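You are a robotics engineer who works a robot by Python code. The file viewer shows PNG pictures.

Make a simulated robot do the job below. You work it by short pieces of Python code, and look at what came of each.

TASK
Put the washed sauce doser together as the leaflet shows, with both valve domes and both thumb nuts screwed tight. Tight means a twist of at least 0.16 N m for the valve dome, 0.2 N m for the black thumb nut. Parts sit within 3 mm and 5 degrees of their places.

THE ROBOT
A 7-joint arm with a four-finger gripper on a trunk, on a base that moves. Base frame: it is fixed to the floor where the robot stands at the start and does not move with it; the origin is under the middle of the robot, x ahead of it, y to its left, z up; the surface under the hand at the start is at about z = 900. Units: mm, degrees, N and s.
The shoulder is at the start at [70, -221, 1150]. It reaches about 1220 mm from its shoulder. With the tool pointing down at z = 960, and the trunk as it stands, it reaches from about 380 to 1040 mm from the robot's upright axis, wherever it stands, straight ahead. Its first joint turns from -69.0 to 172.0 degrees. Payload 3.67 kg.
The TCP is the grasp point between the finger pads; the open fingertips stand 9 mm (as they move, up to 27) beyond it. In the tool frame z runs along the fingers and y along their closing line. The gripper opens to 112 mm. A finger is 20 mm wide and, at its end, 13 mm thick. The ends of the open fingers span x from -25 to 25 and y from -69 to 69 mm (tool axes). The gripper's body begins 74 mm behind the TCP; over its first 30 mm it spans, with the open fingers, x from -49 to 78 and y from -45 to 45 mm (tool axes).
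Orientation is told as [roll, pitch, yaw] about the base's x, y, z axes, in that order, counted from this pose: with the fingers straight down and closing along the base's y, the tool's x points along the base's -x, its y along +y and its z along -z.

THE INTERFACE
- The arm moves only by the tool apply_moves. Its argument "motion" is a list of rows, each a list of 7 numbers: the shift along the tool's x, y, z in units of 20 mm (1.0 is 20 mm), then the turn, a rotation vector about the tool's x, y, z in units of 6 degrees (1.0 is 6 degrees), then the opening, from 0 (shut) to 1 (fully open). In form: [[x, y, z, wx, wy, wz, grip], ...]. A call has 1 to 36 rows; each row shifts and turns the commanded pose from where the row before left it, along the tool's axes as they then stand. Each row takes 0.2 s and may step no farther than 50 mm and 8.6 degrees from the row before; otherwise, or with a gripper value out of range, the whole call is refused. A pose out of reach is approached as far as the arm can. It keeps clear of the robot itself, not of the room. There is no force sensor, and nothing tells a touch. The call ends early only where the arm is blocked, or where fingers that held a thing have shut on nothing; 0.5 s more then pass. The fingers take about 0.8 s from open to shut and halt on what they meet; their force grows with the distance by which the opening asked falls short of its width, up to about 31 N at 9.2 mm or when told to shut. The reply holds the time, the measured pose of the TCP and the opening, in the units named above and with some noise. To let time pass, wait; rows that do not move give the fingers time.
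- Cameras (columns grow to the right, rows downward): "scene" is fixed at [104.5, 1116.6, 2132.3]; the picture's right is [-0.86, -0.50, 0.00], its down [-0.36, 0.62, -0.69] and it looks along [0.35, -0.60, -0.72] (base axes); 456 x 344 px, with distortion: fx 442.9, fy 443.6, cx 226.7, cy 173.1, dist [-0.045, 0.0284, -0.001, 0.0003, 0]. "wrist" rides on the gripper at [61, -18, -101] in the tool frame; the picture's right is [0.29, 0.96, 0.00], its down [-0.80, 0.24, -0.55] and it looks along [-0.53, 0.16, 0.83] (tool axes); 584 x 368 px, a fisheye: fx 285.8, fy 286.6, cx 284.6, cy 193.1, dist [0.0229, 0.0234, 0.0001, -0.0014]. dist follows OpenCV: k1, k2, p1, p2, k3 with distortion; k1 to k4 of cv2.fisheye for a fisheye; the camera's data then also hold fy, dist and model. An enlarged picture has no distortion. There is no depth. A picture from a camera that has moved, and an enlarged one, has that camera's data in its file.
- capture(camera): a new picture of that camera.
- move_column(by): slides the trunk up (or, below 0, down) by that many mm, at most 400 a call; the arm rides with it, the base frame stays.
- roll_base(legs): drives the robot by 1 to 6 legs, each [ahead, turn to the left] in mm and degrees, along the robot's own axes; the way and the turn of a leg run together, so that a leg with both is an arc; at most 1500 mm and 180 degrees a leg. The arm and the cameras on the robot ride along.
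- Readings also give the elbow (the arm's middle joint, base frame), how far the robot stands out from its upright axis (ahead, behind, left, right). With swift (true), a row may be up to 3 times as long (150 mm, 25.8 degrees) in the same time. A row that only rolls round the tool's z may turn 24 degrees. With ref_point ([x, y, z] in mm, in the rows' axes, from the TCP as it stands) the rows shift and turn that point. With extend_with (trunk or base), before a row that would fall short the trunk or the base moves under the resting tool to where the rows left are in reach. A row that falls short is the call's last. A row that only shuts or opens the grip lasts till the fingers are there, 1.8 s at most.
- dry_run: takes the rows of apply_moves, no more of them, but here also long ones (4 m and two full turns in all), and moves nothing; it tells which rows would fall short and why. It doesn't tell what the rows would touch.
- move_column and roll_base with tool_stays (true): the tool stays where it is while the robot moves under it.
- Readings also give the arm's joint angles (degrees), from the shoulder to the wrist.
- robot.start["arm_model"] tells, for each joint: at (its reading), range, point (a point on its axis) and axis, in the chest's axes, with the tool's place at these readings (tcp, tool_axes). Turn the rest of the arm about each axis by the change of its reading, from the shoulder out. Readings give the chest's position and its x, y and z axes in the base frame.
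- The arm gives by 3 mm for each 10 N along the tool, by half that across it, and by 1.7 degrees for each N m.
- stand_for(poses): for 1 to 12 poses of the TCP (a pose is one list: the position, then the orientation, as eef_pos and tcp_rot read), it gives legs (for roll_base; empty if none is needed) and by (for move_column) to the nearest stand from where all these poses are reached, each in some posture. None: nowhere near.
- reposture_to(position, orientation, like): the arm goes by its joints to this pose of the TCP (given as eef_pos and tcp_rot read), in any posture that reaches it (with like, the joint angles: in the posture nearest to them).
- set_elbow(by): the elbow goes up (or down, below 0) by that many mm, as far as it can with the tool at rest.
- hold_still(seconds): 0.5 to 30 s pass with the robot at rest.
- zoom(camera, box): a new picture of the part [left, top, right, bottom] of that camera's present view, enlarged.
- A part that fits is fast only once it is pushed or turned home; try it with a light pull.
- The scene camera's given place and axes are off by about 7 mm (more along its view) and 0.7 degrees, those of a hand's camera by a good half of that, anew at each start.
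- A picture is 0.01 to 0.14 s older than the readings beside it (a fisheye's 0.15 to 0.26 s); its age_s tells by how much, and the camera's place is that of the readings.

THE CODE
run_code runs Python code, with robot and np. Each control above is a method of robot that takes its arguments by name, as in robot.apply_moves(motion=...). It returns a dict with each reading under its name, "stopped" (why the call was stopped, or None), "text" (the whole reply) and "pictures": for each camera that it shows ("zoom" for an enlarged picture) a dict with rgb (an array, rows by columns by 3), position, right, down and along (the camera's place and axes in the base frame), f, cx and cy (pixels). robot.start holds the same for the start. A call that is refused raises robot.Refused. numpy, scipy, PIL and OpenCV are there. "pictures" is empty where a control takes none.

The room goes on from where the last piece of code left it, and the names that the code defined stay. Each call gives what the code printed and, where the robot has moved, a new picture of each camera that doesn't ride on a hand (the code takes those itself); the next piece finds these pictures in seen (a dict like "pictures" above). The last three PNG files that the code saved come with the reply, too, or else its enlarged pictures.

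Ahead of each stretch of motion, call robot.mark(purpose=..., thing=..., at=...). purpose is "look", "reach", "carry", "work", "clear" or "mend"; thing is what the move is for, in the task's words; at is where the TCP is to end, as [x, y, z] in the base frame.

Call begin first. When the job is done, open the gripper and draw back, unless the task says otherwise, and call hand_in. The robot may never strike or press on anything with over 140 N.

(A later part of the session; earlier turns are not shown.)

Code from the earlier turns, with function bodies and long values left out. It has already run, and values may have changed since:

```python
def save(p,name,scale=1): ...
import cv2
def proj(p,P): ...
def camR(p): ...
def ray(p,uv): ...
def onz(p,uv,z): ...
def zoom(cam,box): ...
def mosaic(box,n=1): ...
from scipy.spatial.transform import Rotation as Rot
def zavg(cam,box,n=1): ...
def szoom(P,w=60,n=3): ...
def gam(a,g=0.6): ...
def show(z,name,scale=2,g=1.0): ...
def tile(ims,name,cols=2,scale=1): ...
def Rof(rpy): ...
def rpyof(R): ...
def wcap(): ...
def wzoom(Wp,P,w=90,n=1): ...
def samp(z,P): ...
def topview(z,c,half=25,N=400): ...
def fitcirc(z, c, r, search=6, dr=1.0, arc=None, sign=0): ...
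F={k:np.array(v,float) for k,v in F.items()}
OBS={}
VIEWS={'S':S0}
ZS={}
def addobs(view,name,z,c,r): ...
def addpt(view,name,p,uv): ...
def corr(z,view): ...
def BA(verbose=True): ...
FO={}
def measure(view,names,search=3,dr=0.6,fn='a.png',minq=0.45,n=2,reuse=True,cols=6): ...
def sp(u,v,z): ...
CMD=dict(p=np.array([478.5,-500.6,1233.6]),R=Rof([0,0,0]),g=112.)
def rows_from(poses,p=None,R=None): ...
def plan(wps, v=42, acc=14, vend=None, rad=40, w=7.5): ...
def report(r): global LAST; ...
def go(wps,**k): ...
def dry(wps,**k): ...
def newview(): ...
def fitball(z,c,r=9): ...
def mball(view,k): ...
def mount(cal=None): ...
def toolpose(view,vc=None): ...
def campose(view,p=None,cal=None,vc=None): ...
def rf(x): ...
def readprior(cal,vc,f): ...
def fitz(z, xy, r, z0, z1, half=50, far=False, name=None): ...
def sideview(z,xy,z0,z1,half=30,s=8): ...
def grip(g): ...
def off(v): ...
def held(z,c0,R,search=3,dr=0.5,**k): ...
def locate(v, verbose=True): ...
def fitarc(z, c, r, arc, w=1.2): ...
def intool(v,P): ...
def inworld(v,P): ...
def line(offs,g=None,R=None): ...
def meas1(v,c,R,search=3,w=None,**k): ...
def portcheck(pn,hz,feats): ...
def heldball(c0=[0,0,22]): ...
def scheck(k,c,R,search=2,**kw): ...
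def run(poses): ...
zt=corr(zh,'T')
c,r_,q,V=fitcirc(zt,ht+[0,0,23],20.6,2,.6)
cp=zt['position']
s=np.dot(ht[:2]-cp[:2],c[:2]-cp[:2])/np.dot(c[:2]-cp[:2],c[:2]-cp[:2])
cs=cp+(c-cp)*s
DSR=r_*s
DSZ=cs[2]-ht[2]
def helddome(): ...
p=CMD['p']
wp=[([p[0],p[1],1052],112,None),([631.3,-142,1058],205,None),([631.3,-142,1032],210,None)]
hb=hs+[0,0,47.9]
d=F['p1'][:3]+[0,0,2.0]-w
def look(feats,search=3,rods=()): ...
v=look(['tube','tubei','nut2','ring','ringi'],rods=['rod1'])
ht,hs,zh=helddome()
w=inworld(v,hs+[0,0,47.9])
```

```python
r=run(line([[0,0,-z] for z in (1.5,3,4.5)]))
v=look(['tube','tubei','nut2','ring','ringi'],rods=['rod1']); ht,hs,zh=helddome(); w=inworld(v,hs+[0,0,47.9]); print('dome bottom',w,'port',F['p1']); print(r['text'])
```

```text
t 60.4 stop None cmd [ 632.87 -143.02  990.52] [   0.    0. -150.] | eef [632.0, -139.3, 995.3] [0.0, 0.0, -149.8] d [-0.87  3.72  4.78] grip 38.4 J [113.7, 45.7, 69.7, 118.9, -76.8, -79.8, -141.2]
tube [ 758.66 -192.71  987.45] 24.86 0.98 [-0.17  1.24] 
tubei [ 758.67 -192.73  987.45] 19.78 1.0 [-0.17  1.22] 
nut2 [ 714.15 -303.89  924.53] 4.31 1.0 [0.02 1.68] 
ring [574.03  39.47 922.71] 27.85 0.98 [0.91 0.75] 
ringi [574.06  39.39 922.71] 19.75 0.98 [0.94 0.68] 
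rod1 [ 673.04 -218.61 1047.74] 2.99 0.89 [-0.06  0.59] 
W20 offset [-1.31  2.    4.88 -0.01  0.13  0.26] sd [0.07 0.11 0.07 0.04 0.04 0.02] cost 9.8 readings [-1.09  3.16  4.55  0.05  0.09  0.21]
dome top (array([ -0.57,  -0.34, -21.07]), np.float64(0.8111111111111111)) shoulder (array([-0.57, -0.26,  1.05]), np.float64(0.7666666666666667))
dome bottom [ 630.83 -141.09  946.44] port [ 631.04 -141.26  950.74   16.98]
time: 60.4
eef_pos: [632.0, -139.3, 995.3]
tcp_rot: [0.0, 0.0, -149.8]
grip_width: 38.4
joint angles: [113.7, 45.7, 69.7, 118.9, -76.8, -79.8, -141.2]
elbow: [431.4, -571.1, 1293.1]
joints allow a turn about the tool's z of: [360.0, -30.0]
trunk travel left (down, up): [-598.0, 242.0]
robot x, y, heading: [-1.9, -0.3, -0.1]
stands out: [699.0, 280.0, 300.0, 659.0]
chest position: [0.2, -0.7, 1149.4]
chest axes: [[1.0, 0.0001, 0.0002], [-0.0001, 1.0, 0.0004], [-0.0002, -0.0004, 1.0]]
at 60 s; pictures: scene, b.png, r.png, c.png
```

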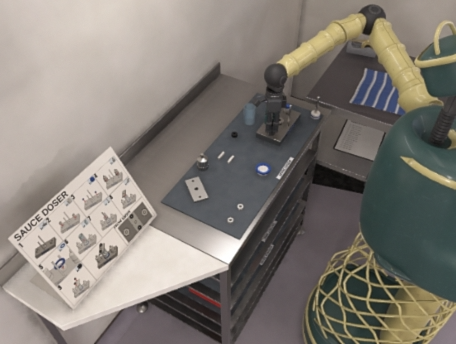

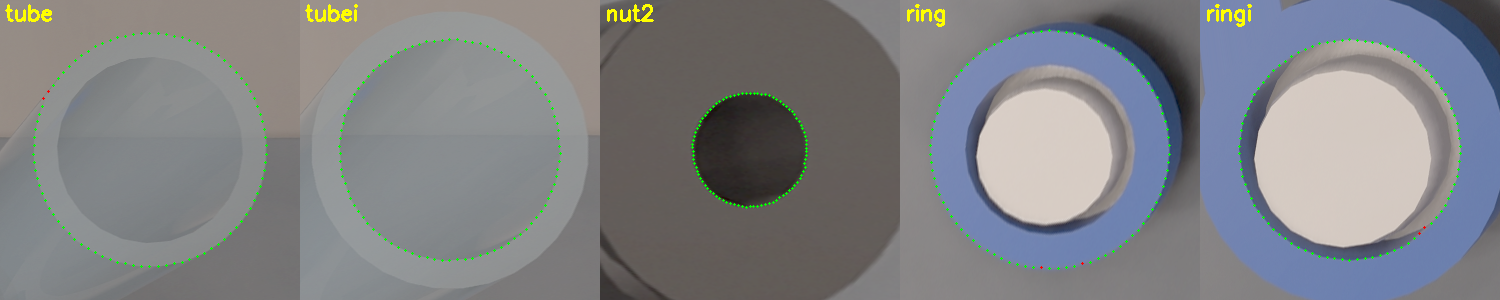

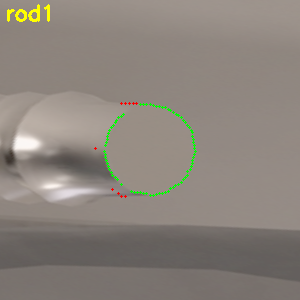

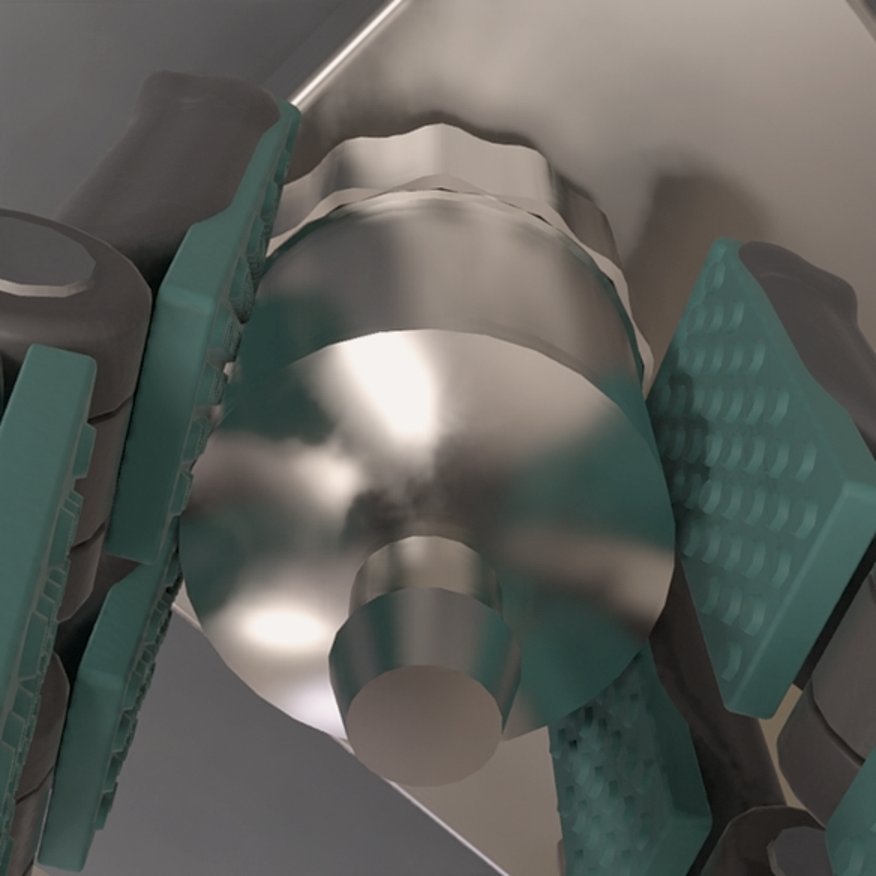

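```python
def turn(total,step=20,g=None,dz=0,ease=True):
    # total>0: clockwise seen from above; any sinking rides on the first and last (short) rows
    y=CMD['rpy'][2]; p=CMD['p'].copy(); s=np.sign(total); T=abs(total); g=CMD['g'] if g is None else g
    if T<=16: st=[T/2,T/2]
    else: n=int(np.ceil((T-16)/step)); st=[8]+[(T-16)/n]*n+[8]
    out=[]
    for i,a in enumerate(st):
        y-=s*a
        if i in(0,len(st)-1): p=p+[0,0,dz/2]
        out.append((p.copy(),Rof([0,0,y]),g))
    return out
def rows_from(poses,p=None,R=None):
    p=CMD['p'] if p is None else p; R=CMD['R'] if R is None else R; rows=[]
    for q,Q,g in poses:
        rows.append([round(float(x),8)+0.0 for x in np.r_[R.T@(q-p)/20,np.degrees(Rot.from_matrix(R.T@Q).as_rotvec())/6,np.clip(g/112,0,1)]]); p,R=q,Q
    return rows
robot.mark(purpose='work',thing='first valve dome',at=[631,-141,988])
r=run(turn(120,16))
ALLF=['tube','tubei','nut2','nut1','ring','ringi','boss','d1','plate','w1','w2','pist','ptop']
v=look(ALLF,rods=['rod1','rod2']); ht,hs,zh=helddome(); w=inworld(v,hs+[0,0,47.9]); print('dome bottom',w,'port',F['p1']); show(VIEWS[v],'a.png')
```

```text
t 62.6 stop None cmd [ 632.87 -143.02  990.52] [ 0.  0. 90.] | eef [631.3, -141.3, 994.7] [-0.2, -0.1, 90.1] d [-1.57  1.72  4.18] grip 38.4 J [120.8, 43.6, 60.9, 119.1, -73.6, -74.0, -22.5]
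tube [ 757.61 -194.97  987.45] 24.51 0.23 [-1.22 -1.02] REJ
tubei [ 755.72 -195.53  987.45] 20.02 0.32 [-3.11 -1.58] REJ
nut2 out of view
nut1 [767.65 -76.75 924.52] 4.44 0.37 [1.85 1.18] REJ
ring [571.04  36.52 922.71] 28.1 0.31 [-2.09 -2.2 ] REJ
ringi [576.02  36.61 922.71] 20.35 0.33 [ 2.9 -2.1] REJ
boss out of view
d1 [787.47 139.9  977.73] 5.1 0.24 [3.13 1.83] REJ
plate [741.39 248.97 917.58] 7.58 0.31 [ 1.23 -1.64] REJ
w1 out of view
w2 out of view
pist out of view
ptop out of view
rod1 out of view
rod2 [ 588.35 -218.35 1047.74] 2.17 0.44 [-0.8   0.91] REJ
W21 offset [-1.17  0.97  3.59  0.08 -0.13  0.05] sd [0.53 0.53 0.53 0.07 0.07 0.07] cost 2.4 readings [-1.25  1.05  3.86  0.09 -0.15  0.06]
dome top (array([ -0.57,  -0.31, -21.03]), np.float64(0.8777777777777778)) shoulder (array([-0.57, -0.26,  1.06]), np.float64(0.7666666666666667))
dome bottom [ 632.07 -141.41  945.15] port [ 631.04 -141.26  950.74   16.98]
at 63 s; pictures: scene, r.png, c.png, a.png
```

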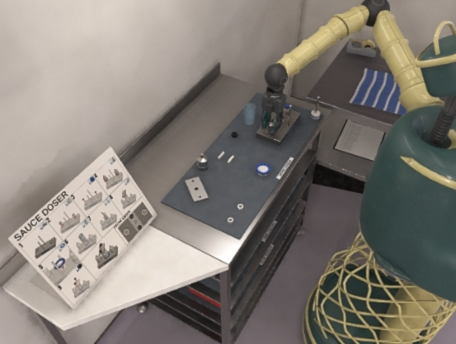

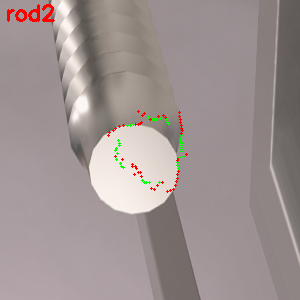

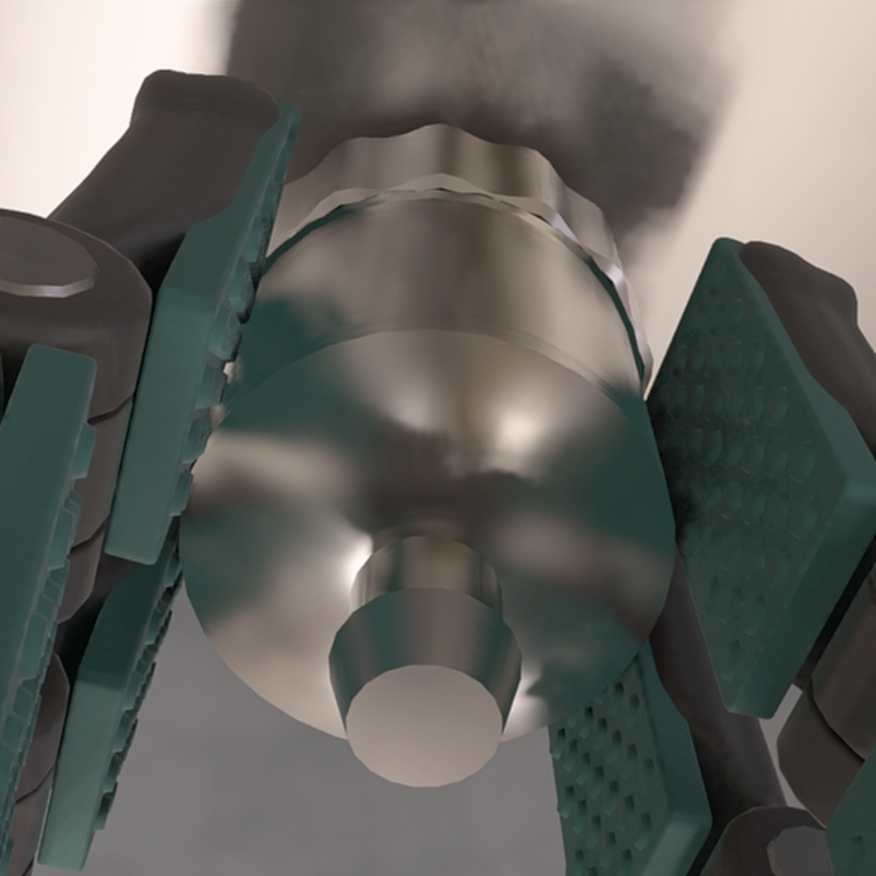

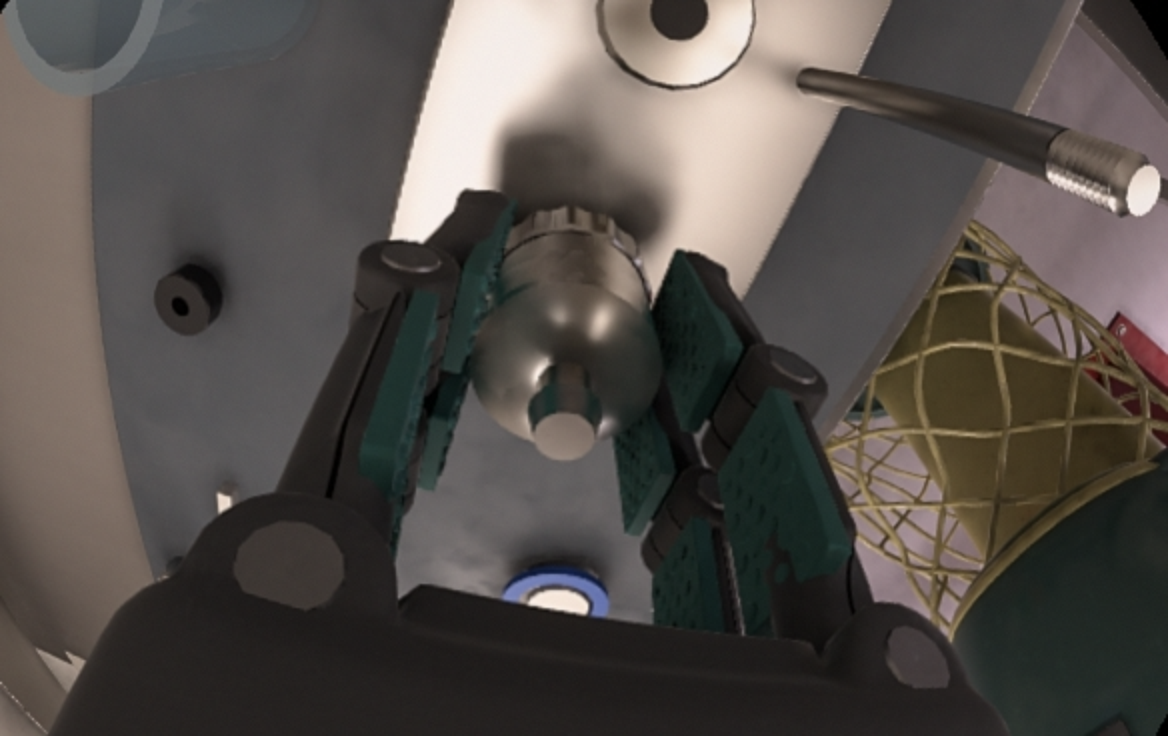

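```python
F['nut1'][3]=4.3; FO['rod1']=FO['rod2']={}; FO['nut1']=FO['nut2']=dict(sign=1)
measure(v,['nut1'],5,0.2,'a.png',minq=.6); measure(v,['rod2'],2,0.1,'b.png',minq=.75); locate(v); print(inworld(v,hs+[0,0,47.9]))
scheck('nut1',F['nut1'],4.3);scheck('nut2',F['nut2'],4.3);scheck('tube',F['tube'],24.96);scheck('ring',F['ring'],28);
```

```text
nut1 [770.64 -83.43 924.52] 4.24 0.31 [ 4.85 -5.49] REJ
rod2 [ 587.08 -217.27 1047.74] 2.97 1.0 [-2.07  1.98] 
W21 offset [-0.02 -1.04  3.05  0.13 -0.11  0.11] sd [0.4  0.14 0.31 0.07 0.07 0.07] cost 14.2 readings [-1.25  1.05  3.86  0.09 -0.15  0.06]
[ 633.21 -143.38  944.61]
nut1 [765.83 -77.91 924.52] 4.24 0.94
nut2 [ 711.75 -307.53  924.53] 4.71 0.3
tube [ 758.79 -193.92  987.45] 24.96 0.56
ring [573.17  38.68 922.71] 27.96 0.94
at 63 s; pictures: a.png, b.png
```

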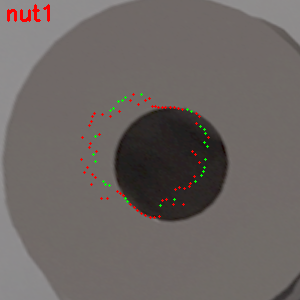

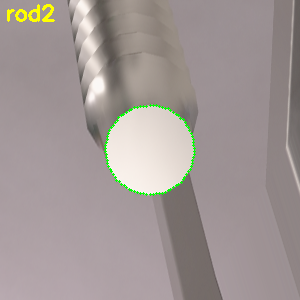

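```python
print(VIEWS[v]['age_s'],ZS[v,'nut1']['age_s'],ZS[v,'rod2']['age_s'],ZS[v,'rod2']['position'],VIEWS[v]['position'])
OBS.pop((v,'rod2'))
v=look(['nut1'],rods=['rod2'],search=4); print(VIEWS[v]['age_s'],VIEWS[v]['position']); print(inworld(v,hs+[0,0,47.9]))
```

```text
0.179 0.179 0.179 [ 650.1 -203.6 1095.3] [ 650.1 -203.6 1095.3]
nut1 [766.98 -76.64 924.52] 4.12 0.41 [1.18 1.3 ] REJ
rod2 [ 588.23 -218.39 1047.74] 2.24 0.41 [-0.93  0.87] REJ
W22 offset [-1.17  0.97  3.59  0.08 -0.13  0.05] sd [0.53 0.53 0.53 0.07 0.07 0.07] cost 2.4 readings [-1.25  1.05  3.86  0.09 -0.15  0.06]
0.179 [ 650.1 -203.6 1095.3]
[ 632.07 -141.41  945.15]
at 63 s; pictures: a.png, b.png, r.png
```

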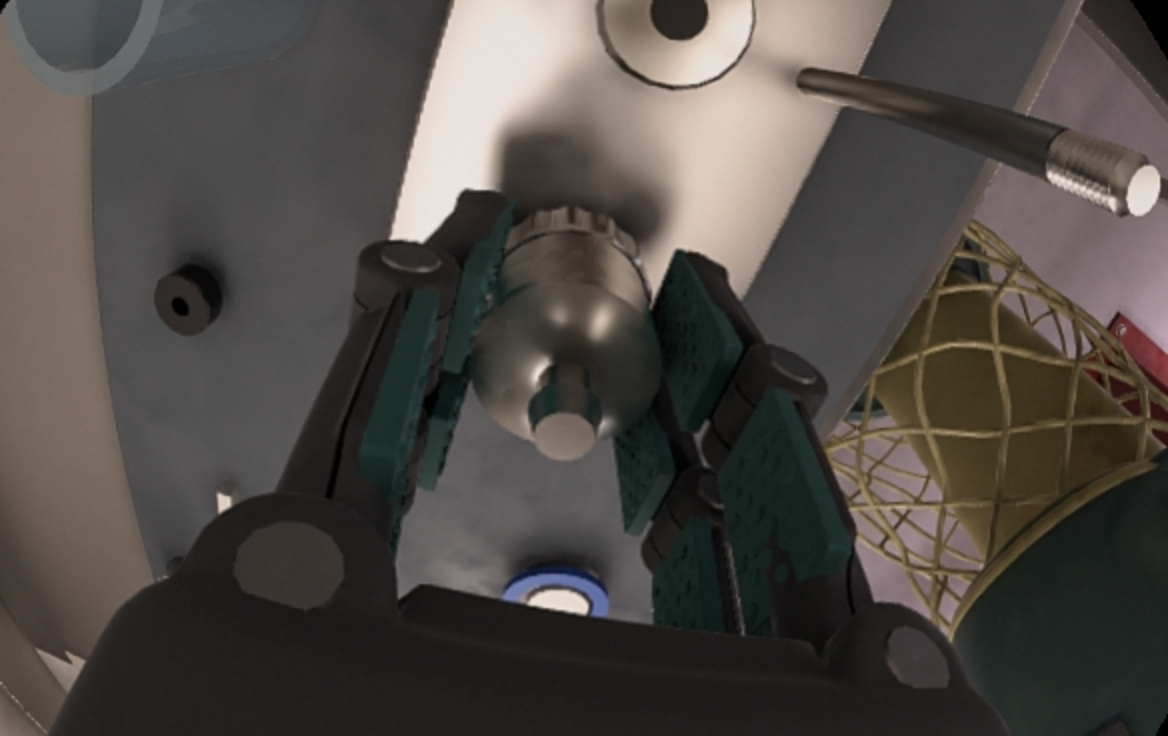

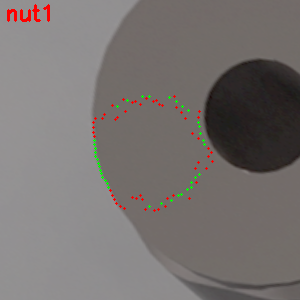

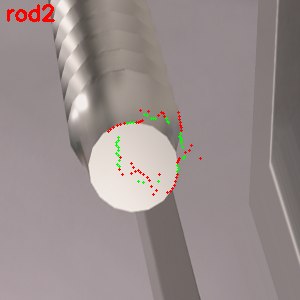

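```python
def hold(s=0.5): r=robot.hold_still(seconds=s); report(r); return r
hold()
v=look(['nut1'],rods=['rod2'],search=4); print(inworld(v,hs+[0,0,47.9]))
```

```text
t 63.1 stop None cmd [ 632.87 -143.02  990.52] [ 0.  0. 90.] | eef [631.3, -141.3, 994.7] [-0.2, -0.1, 90.1] d [-1.57  1.72  4.18] grip 38.4 J [120.8, 43.6, 60.9, 119.1, -73.6, -74.0, -22.5]
nut1 [766.85 -78.74 924.52] 4.31 1.0 [ 1.05 -0.8 ] 
rod2 [ 589.91 -218.6  1047.74] 2.97 1.0 [0.76 0.66] 
W23 offset [-2.26  1.23  3.98  0.12 -0.09  0.13] sd [0.17 0.08 0.13 0.06 0.07 0.05] cost 6.0 readings [-1.25  1.06  3.87  0.1  -0.14  0.05]
[ 630.95 -141.12  945.54]
at 63 s; pictures: scene, a.png, b.png, r.png
```

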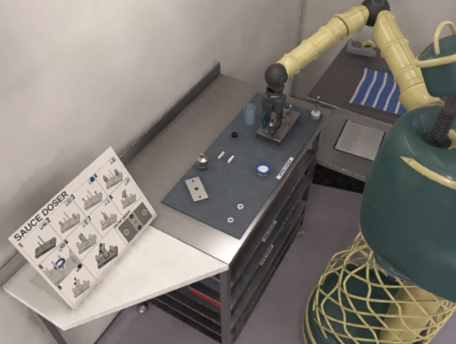

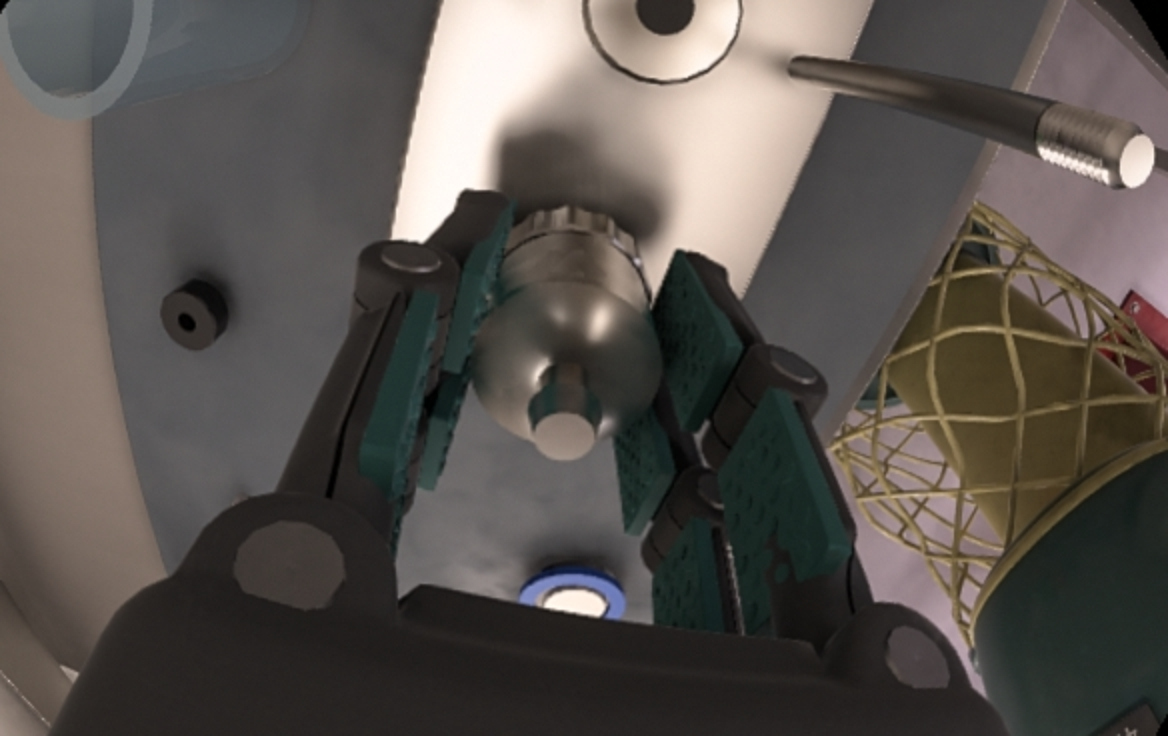

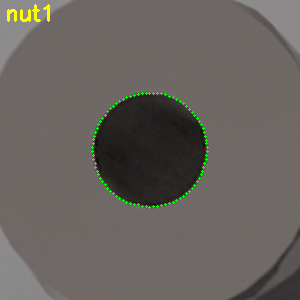

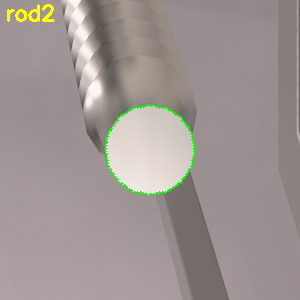

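```python
def still(P,n=1): return P+[P[-1]]*n
def knurl(zh,hs):
    # phase of the dome's knurl in the tool frame, from its outline at the collar's top
    zt=corr(zh,'T'); A=np.radians(np.arange(-70,40,0.5)); rr=np.arange(19.5,24,0.03)
    P=np.stack([hs[0]+np.outer(rr,np.cos(A)),hs[1]+np.outer(rr,np.sin(A)),np.full((len(rr),len(A)),hs[2]+31.9)],-1)
    return cv2.resize(samp(zt,P).astype(np.uint8),None,fx=4,fy=1)
KN=[knurl(zh,hs)]
def domestate(feats=None,rods=('rod1','rod2')):
    global v,ht,hs,zh
    v=look(feats or ALLF,rods=rods); ht,hs,zh=helddome(); w=inworld(v,hs+[0,0,47.9]); print('dome bottom',w); KN.append(knurl(zh,hs)); tile(KN[-5:],'k.png',1)
import io,contextlib
_measure=measure
def measure(*a,**k):
    b=io.StringIO()
    with contextlib.redirect_stdout(b): _measure(*a,**k)
    print('  '+' | '.join(l for l in b.getvalue().splitlines() if 'REJ' not in l and 'out of' not in l))
r=run(still(line([[-.8,.6,1]],35)+[(p+[-.8,.6,1],R,35) for p,R,g in turn(190,20)]))
domestate(); print(r['text'])
```

```text
t 65.8 stop None cmd [ 632.07 -142.42  991.52] [   0.    0. -100.] | eef [631.8, -140.8, 993.1] [0.0, 0.4, -99.8] d [-0.27  1.62  1.58] grip 38.4 J [136.8, 33.1, 39.7, 119.2, -61.6, -57.3, 160.2]
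  boss [ 628.6  -218.84  951.95] 6.98 1.0 [-2.52  0.38] 
  
W24 offset [ 1.98  1.35  2.03  0.25 -0.12  0.26] sd [0.16 0.38 0.38 0.07 0.07 0.07] cost 12.8 readings [-0.33  1.64  1.98  0.29 -0.1   0.22]
dome top (array([  0.28,  -0.28, -21.46]), np.float64(0.8555555555555555)) shoulder (array([ 0.09, -0.26,  0.7 ]), np.float64(0.8111111111111111))
dome bottom [ 633.92 -140.73  944.95]
time: 65.8
eef_pos: [631.8, -140.8, 993.1]
tcp_rot: [0.0, 0.4, -99.8]
grip_width: 38.4
joint angles: [136.8, 33.1, 39.7, 119.2, -61.6, -57.3, 160.2]
elbow: [396.6, -487.5, 1458.5]
joints allow a turn about the tool's z of: [80.0, -340.0]
trunk travel left (down, up): [-598.0, 242.0]
robot x, y, heading: [-1.9, -0.3, -0.1]
stands out: [695.0, 280.0, 300.0, 581.0]
chest position: [1.1, -0.7, 1149.8]
chest axes: [[1.0, 0.0001, -0.0006], [-0.0001, 1.0, 0.0004], [0.0006, -0.0004, 1.0]]
at 66 s; pictures: scene, b.png, c.png, k.png
```

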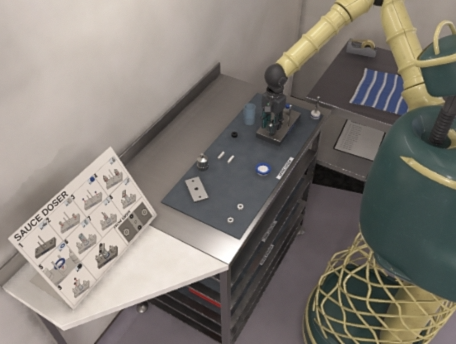

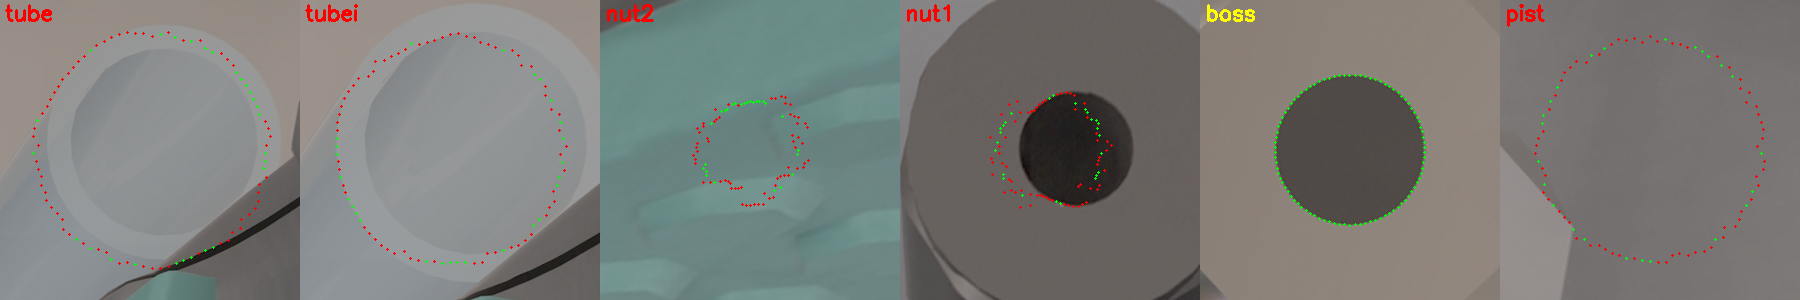

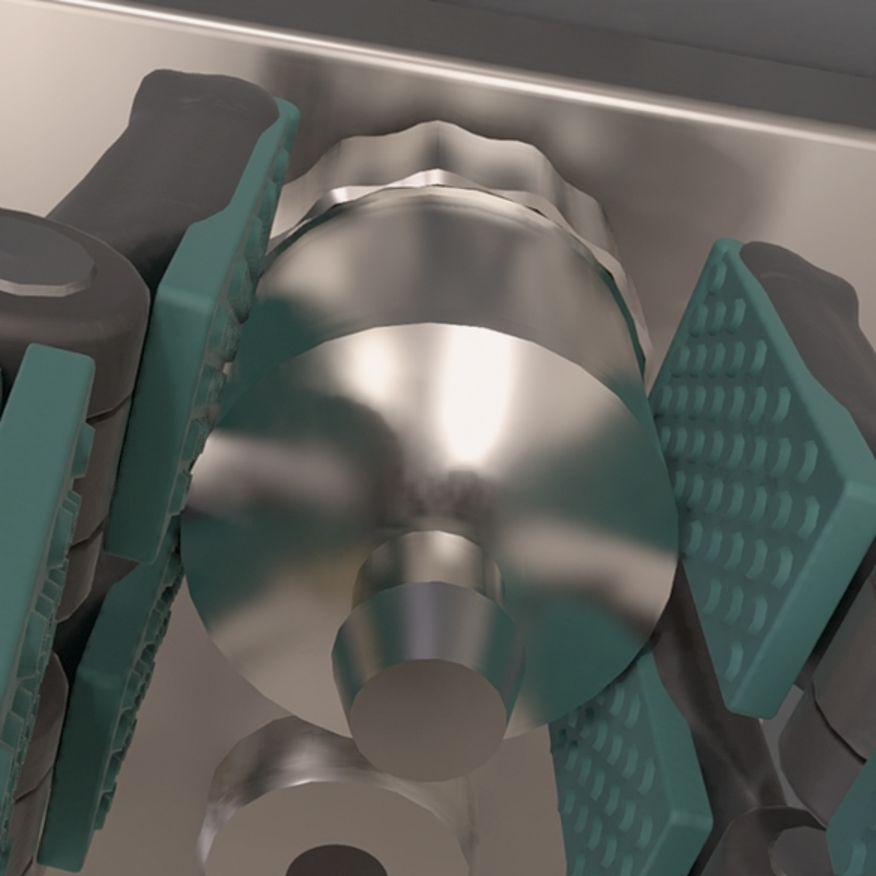

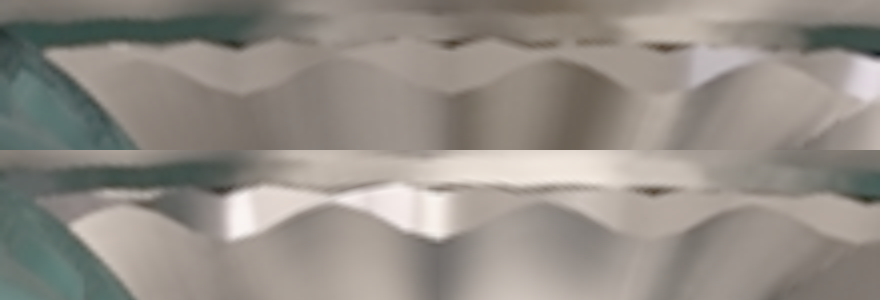

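```python
hold(); domestate()
```

```text
t 66.3 stop None cmd [ 632.07 -142.42  991.52] [   0.    0. -100.] | eef [631.8, -140.8, 993.1] [-0.1, 0.3, -100.0] d [-0.27  1.62  1.58] grip 38.4 J [136.8, 33.0, 39.7, 119.2, -61.6, -57.3, 160.3]
  tube [ 759.26 -193.4   987.45] 24.92 0.96 [0.43 0.54]  | tubei [ 759.26 -193.42  987.45] 19.83 0.91 [0.43 0.53]  | nut1 [766.47 -77.24 924.52] 4.32 1.0 [0.67 0.7 ]  | boss [ 631.47 -218.24  951.95] 6.97 1.0 [0.35 0.98] 
  
W25 offset [-0.72  1.29  1.72  0.22  0.07 -0.02] sd [0.11 0.15 0.15 0.06 0.06 0.05] cost 4.9 readings [-0.35  2.13  1.8   0.32  0.02 -0.06]
dome top (array([  0.17,  -0.23, -21.29]), np.float64(0.8777777777777778)) shoulder (array([ 0.11, -0.26,  0.66]), np.float64(0.8))
dome bottom [ 631.06 -140.8   944.68]
at 66 s; pictures: scene, b.png, c.png, k.png
```

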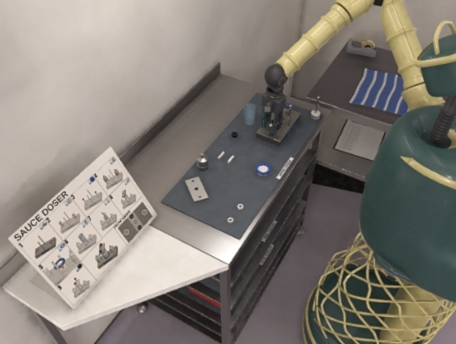

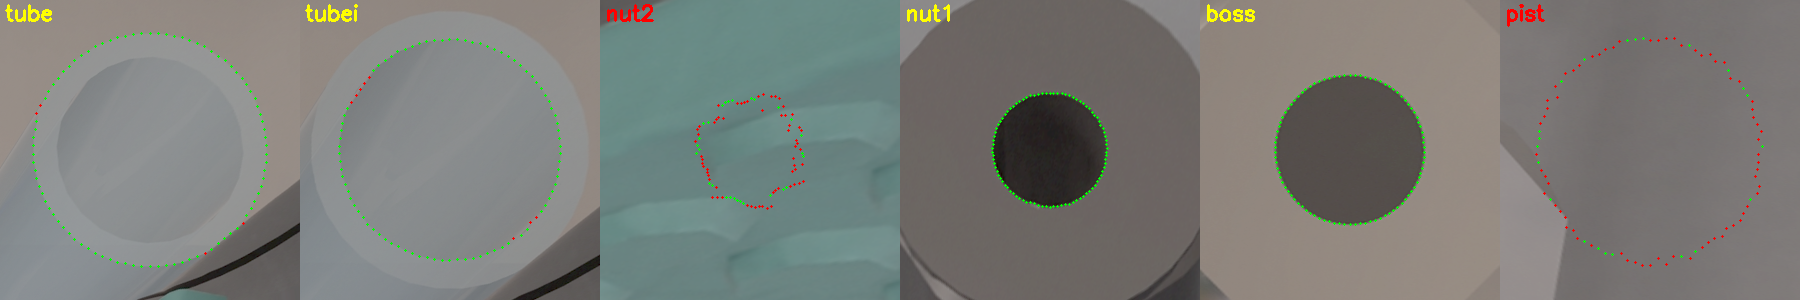

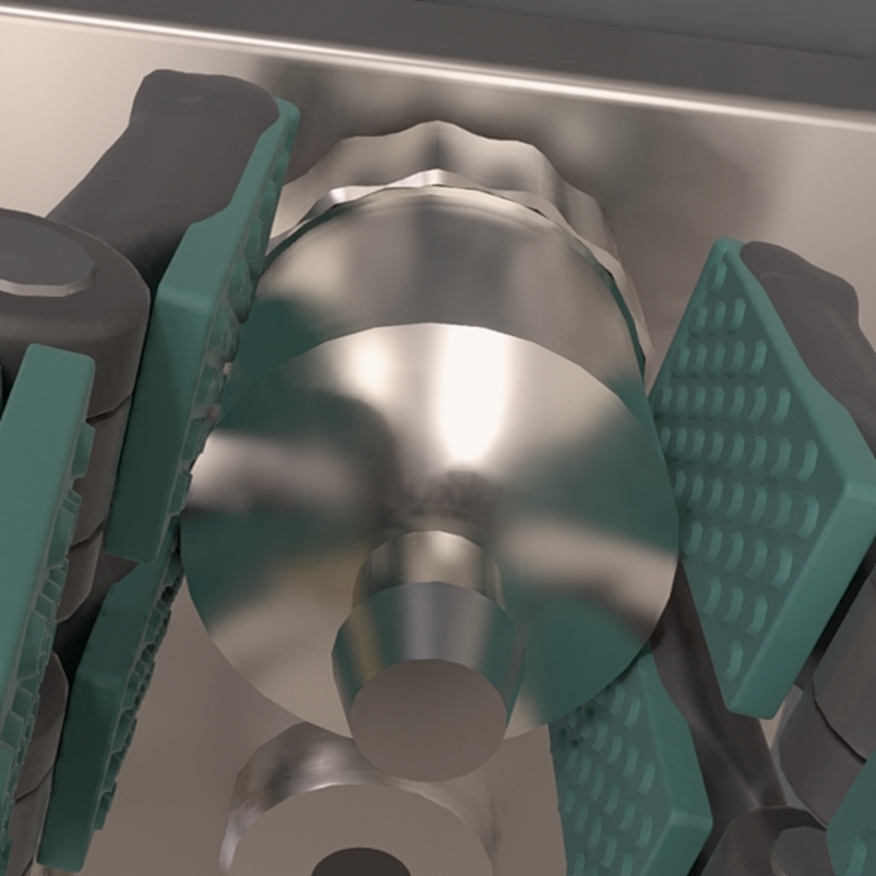

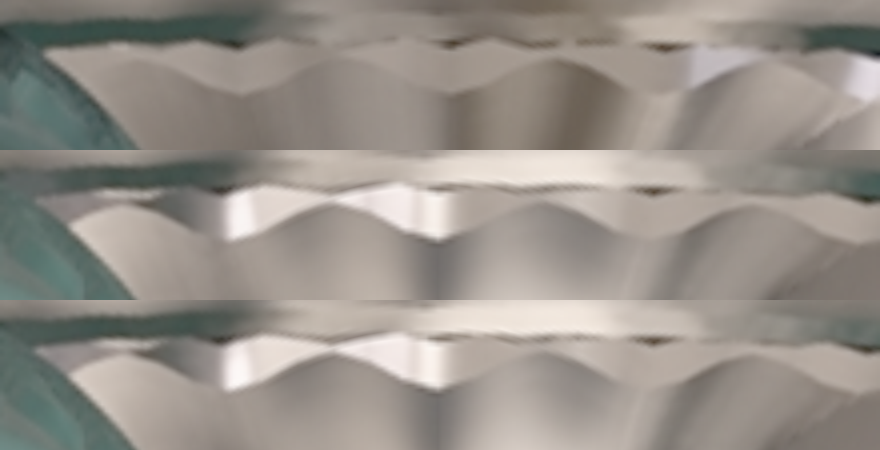

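```python
def rewind(yaw,gopen,gclose,dz=0):
    P=line([[0,0,0]],gopen)+turn(CMD['rpy'][2]-yaw,23.5,gopen,dz); P+=[(P[-1][0],P[-1][1],gclose)]
    return run(P)
rewind(215,54,35); KN=[]; hold(); domestate()
r=run(turn(160,20,dz=-1.2)); hold(); domestate()
```

```text
t 70.9 stop None cmd [ 632.07 -142.42  991.52] [   0.    0. -145.] | eef [631.9, -140.6, 993.1] [0.0, 0.0, -144.9] d [-0.17  1.82  1.58] grip 39.5 J [113.5, 45.8, 69.7, 119.1, -77.3, -79.8, -145.8]
t 71.4 stop None cmd [ 632.07 -142.42  991.52] [   0.    0. -145.] | eef [631.9, -140.6, 993.1] [0.0, 0.0, -144.9] d [-0.17  1.82  1.58] grip 39.5 J [113.5, 45.8, 69.7, 119.1, -77.3, -79.8, -145.8]
  tube [ 759.04 -193.5   987.45] 24.8 0.97 [0.2  0.45]  | tubei [ 759.06 -193.52  987.45] 19.74 0.99 [0.22 0.43]  | nut2 [ 714.37 -304.36  924.53] 4.3 1.0 [0.24 1.22] 
  
W26 offset [-0.7   1.46  1.52 -0.08 -0.04  0.12] sd [0.18 0.19 0.22 0.05 0.07 0.06] cost 3.7 readings [-0.08  1.63  1.2   0.01 -0.03  0.1 ]
dome top (array([ -0.17,  -0.09, -21.25]), np.float64(0.8777777777777778)) shoulder (array([-0.17, -0.17,  0.78]), np.float64(0.7444444444444445))
dome bottom [ 631.17 -141.    944.36]
t 73.8 stop None cmd [ 632.07 -142.42  990.32] [ 0.  0. 55.] | eef [632.0, -141.5, 991.0] [0.1, 0.1, 54.9] d [-0.07  0.92  0.68] grip 39.5 J [122.8, 42.4, 58.0, 119.0, -72.5, -71.9, 12.1]
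t 74.3 stop None cmd [ 632.07 -142.42  990.32] [ 0.  0. 55.] | eef [632.0, -141.4, 991.0] [0.1, 0.2, 54.9] d [-0.07  1.02  0.68] grip 39.5 J [122.8, 42.3, 58.0, 119.0, -72.5, -71.9, 12.1]
  tube [ 759.88 -195.06  987.45] 25.0 0.96 [ 1.05 -1.11]  | tubei [ 759.85 -195.05  987.45] 19.9 0.92 [ 1.02 -1.11] 
  
W27 offset [-1.05  1.52  1.27 -0.08  0.13 -0.04] sd [0.27 0.17 0.25 0.07 0.07 0.07] cost 3.9 readings [-0.41  0.53  1.62 -0.1   0.13 -0.09]
dome top (array([  0.21,  -0.23, -21.55]), np.float64(0.9444444444444444)) shoulder (array([ 0.07, -0.24,  0.57]), np.float64(0.7888888888888889))
dome bottom [ 631.07 -141.16  943.13]
at 74 s; pictures: scene, b.png, c.png, k.png
```

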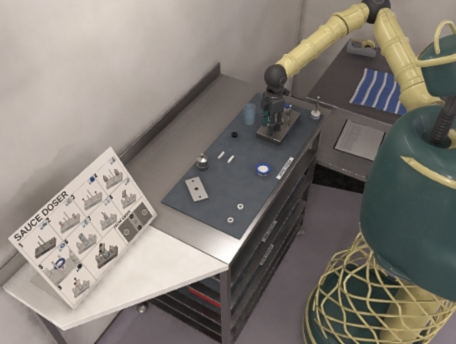

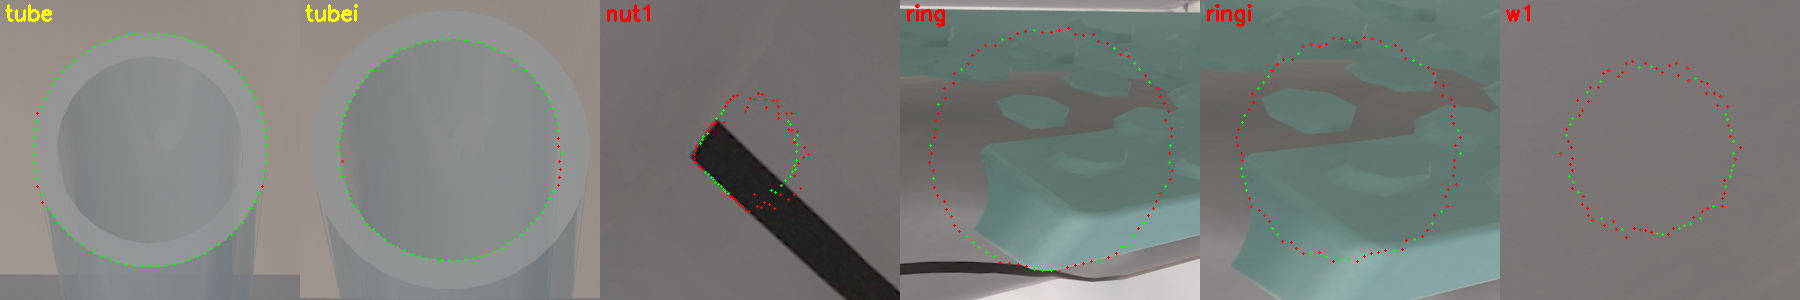

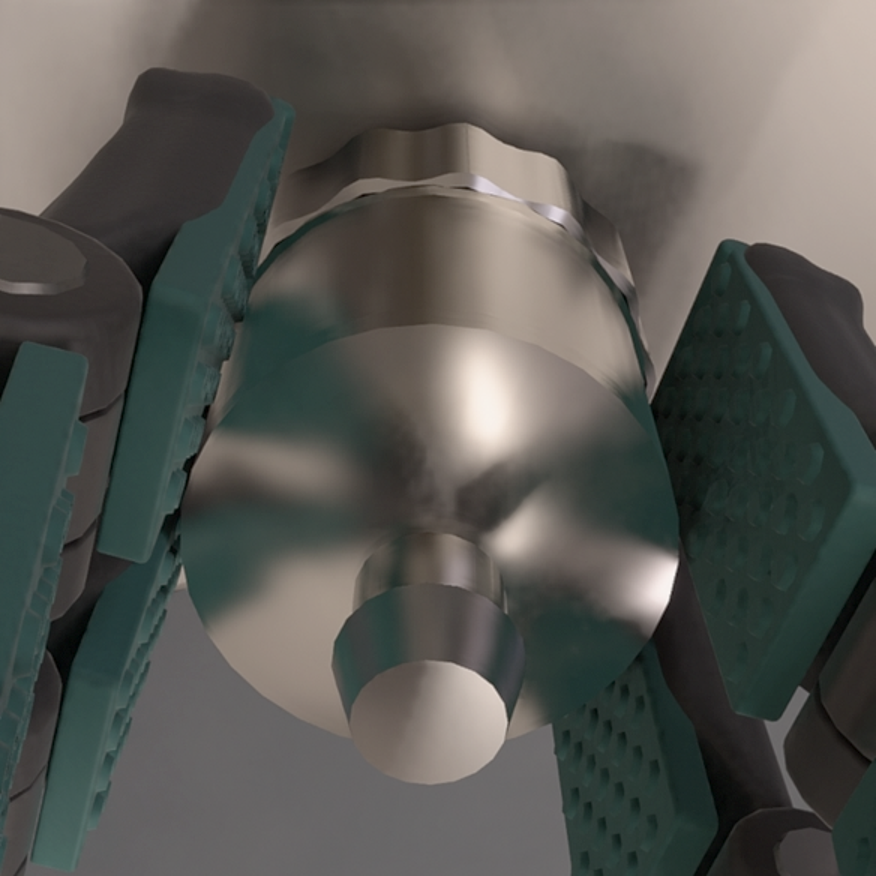

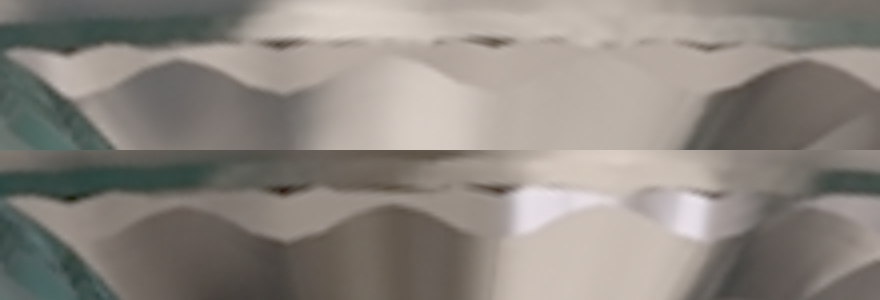

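```python
r=run(turn(165,20,dz=-1.2)); hold(); domestate()
```

```text
t 76.7 stop None cmd [ 632.07 -142.42  989.12] [   0.    0. -110.] | eef [631.5, -140.6, 990.9] [0.0, 0.1, -110.0] d [-0.57  1.82  1.78] grip 39.5 J [138.8, 30.4, 36.4, 119.1, -59.0, -54.4, 168.5]
t 77.2 stop None cmd [ 632.07 -142.42  989.12] [   0.    0. -110.] | eef [631.5, -140.6, 990.9] [0.0, 0.1, -110.0] d [-0.57  1.82  1.78] grip 39.5 J [138.8, 30.4, 36.4, 119.1, -59.0, -54.5, 168.5]
  tube [ 758.69 -194.08  987.45] 24.99 0.98 [-0.14 -0.13]  | tubei [ 758.73 -194.14  987.45] 19.89 0.9 [-0.11 -0.19]  | nut1 [765.92 -77.7  924.52] 4.33 1.0 [0.12 0.23]  | boss [ 630.81 -218.76  951.95] 6.97 1.0 [-0.32  0.46] 
  
W28 offset [-0.84  1.14  1.35 -0.01  0.07  0.04] sd [0.11 0.14 0.15 0.06 0.06 0.05] cost 3.2 readings [-1.22  1.5   1.52  0.06 -0.01 -0.03]
dome top (array([  0.01,  -0.27, -21.63]), np.float64(0.8333333333333334)) shoulder (array([-0.04, -0.26,  0.48]), np.float64(0.7777777777777778))
dome bottom [ 630.93 -141.24  942.09]
at 77 s; pictures: scene, b.png, c.png, k.png
```

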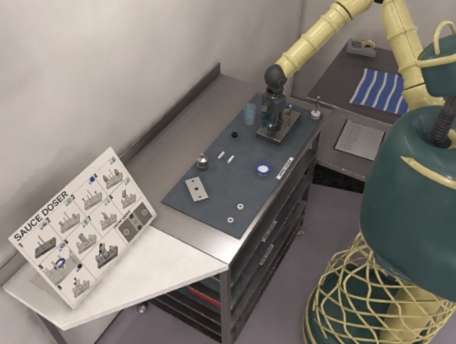

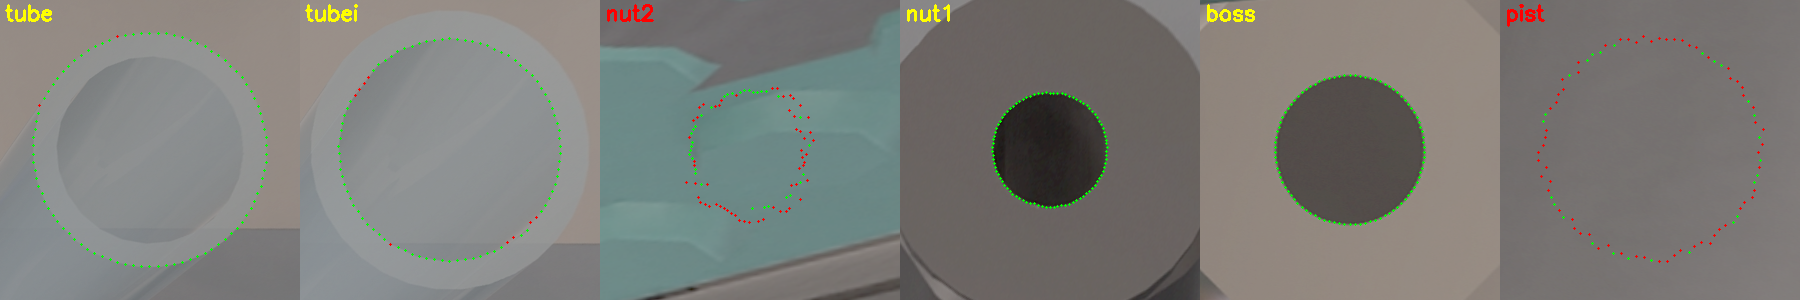

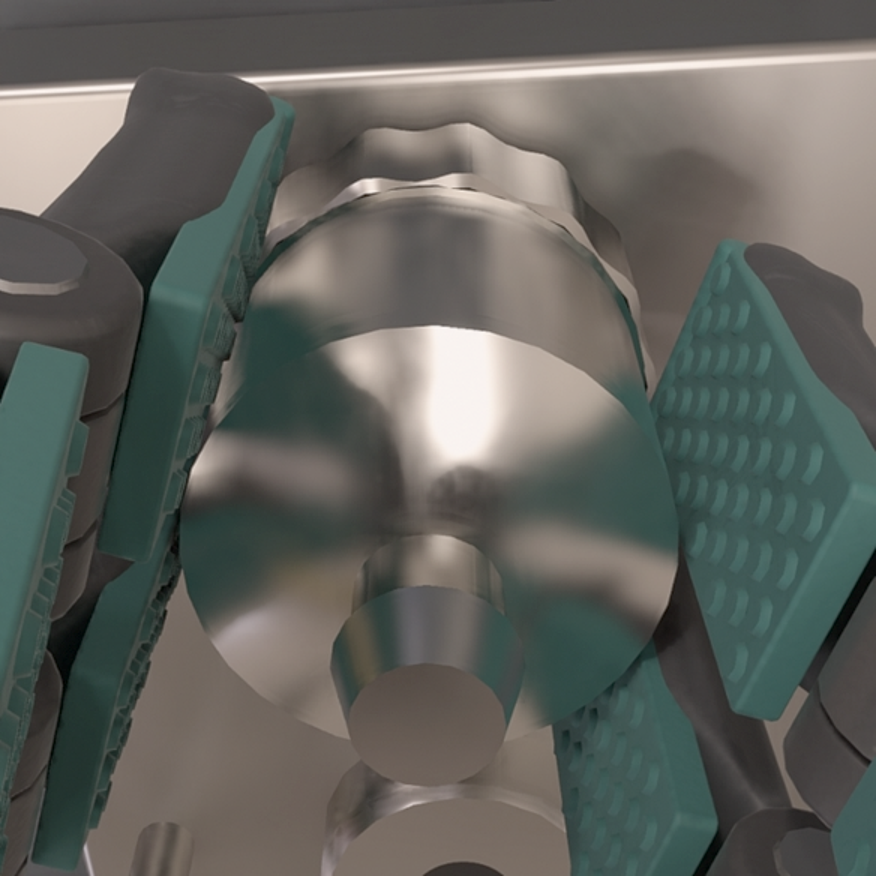

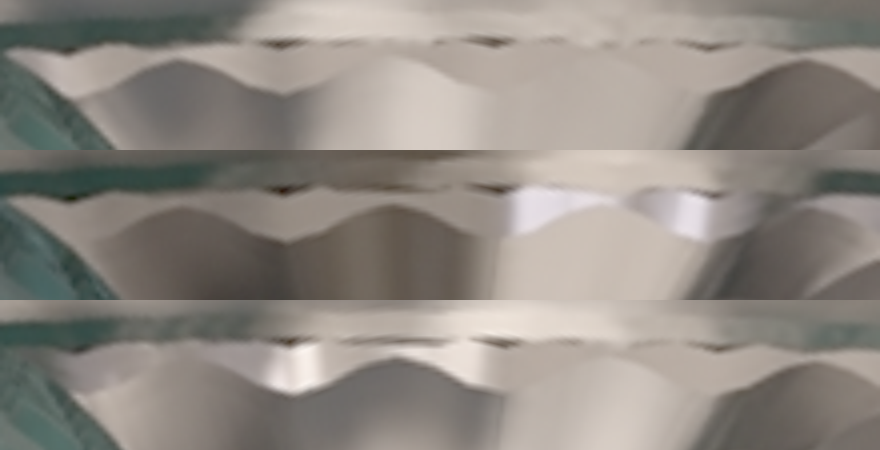

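```python
def lag(): return (LAST['tcp_rot'][2]-CMD['rpy'][2]+180)%360-180
rewind(215,54,35); KN=[]; ht,hs,zh=helddome(); KN.append(knurl(zh,hs))
for a in (110,105,110):
    r=run(turn(a,20,dz=-a/360*2.5)); print('lag',lag())
    if lag()>0.45: break
hold(); domestate()
```

```text
t 81.7 stop None cmd [ 632.07 -142.42  989.12] [   0.    0. -145.] | eef [630.9, -140.8, 989.4] [0.2, 0.0, -145.0] d [-1.17  1.62  0.28] grip 40.0 J [114.8, 45.3, 67.7, 119.2, -77.0, -78.3, -145.8]
dome top (array([  0.15,  -0.14, -22.44]), np.float64(0.8888888888888888)) shoulder (array([ 0.1 , -0.2 , -0.37]), np.float64(0.8))
t 83.7 stop None cmd [ 632.07 -142.42  988.36] [  0.   0. 105.] | eef [631.6, -141.0, 989.2] [0.1, 0.0, 104.8] d [-0.47  1.42  0.84] grip 39.7 J [121.1, 43.0, 59.7, 119.1, -73.7, -72.9, -37.3]
lag -0.19999999999998863
t 85.5 stop None cmd [ 632.07 -142.42  987.63] [0. 0. 0.] | eef [631.7, -141.3, 988.9] [0.0, 0.1, -0.2] d [-0.37  1.12  1.27] grip 39.7 J [129.5, 38.5, 49.0, 119.1, -68.2, -65.0, 64.8]
lag -0.19999999999998863
t 87.3 stop None cmd [ 632.07 -142.42  986.86] [   0.    0. -110.] | eef [632.4, -140.2, 987.1] [0.1, 0.2, -110.2] d [0.33 2.22 0.24] grip 38.8 J [141.7, 26.4, 31.6, 119.3, -54.5, -49.6, 165.3]
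lag -0.20000000000004547
t 87.8 stop None cmd [ 632.07 -142.42  986.86] [   0.    0. -110.] | eef [632.5, -140.1, 987.1] [0.0, -0.1, -110.2] d [0.43 2.32 0.24] grip 38.8 J [141.6, 26.3, 31.6, 119.2, -54.5, -49.8, 165.3]
  tube [ 759.16 -193.68  987.45] 24.93 0.98 [0.33 0.27]  | tubei [ 759.17 -193.7   987.45] 19.83 0.92 [0.33 0.25]  | nut1 [766.47 -77.65 924.52] 4.32 1.0 [0.67 0.28]  | boss [ 631.5  -218.41  951.95] 6.97 1.0 [0.37 0.82] 
  
W29 offset [-0.62  1.59  0.29 -0.1   0.07 -0.1 ] sd [0.11 0.14 0.14 0.06 0.06 0.05] cost 3.5 readings [-0.2   2.13  0.14 -0.05  0.   -0.2 ]
dome top (array([ -0.34,  -0.23, -22.71]), np.float64(0.8666666666666667)) shoulder (array([-0.31, -0.25, -0.69]), np.float64(0.7777777777777778))
dome bottom [ 631.05 -141.12  939.95]
at 88 s; pictures: scene, b.png, c.png, k.png
```

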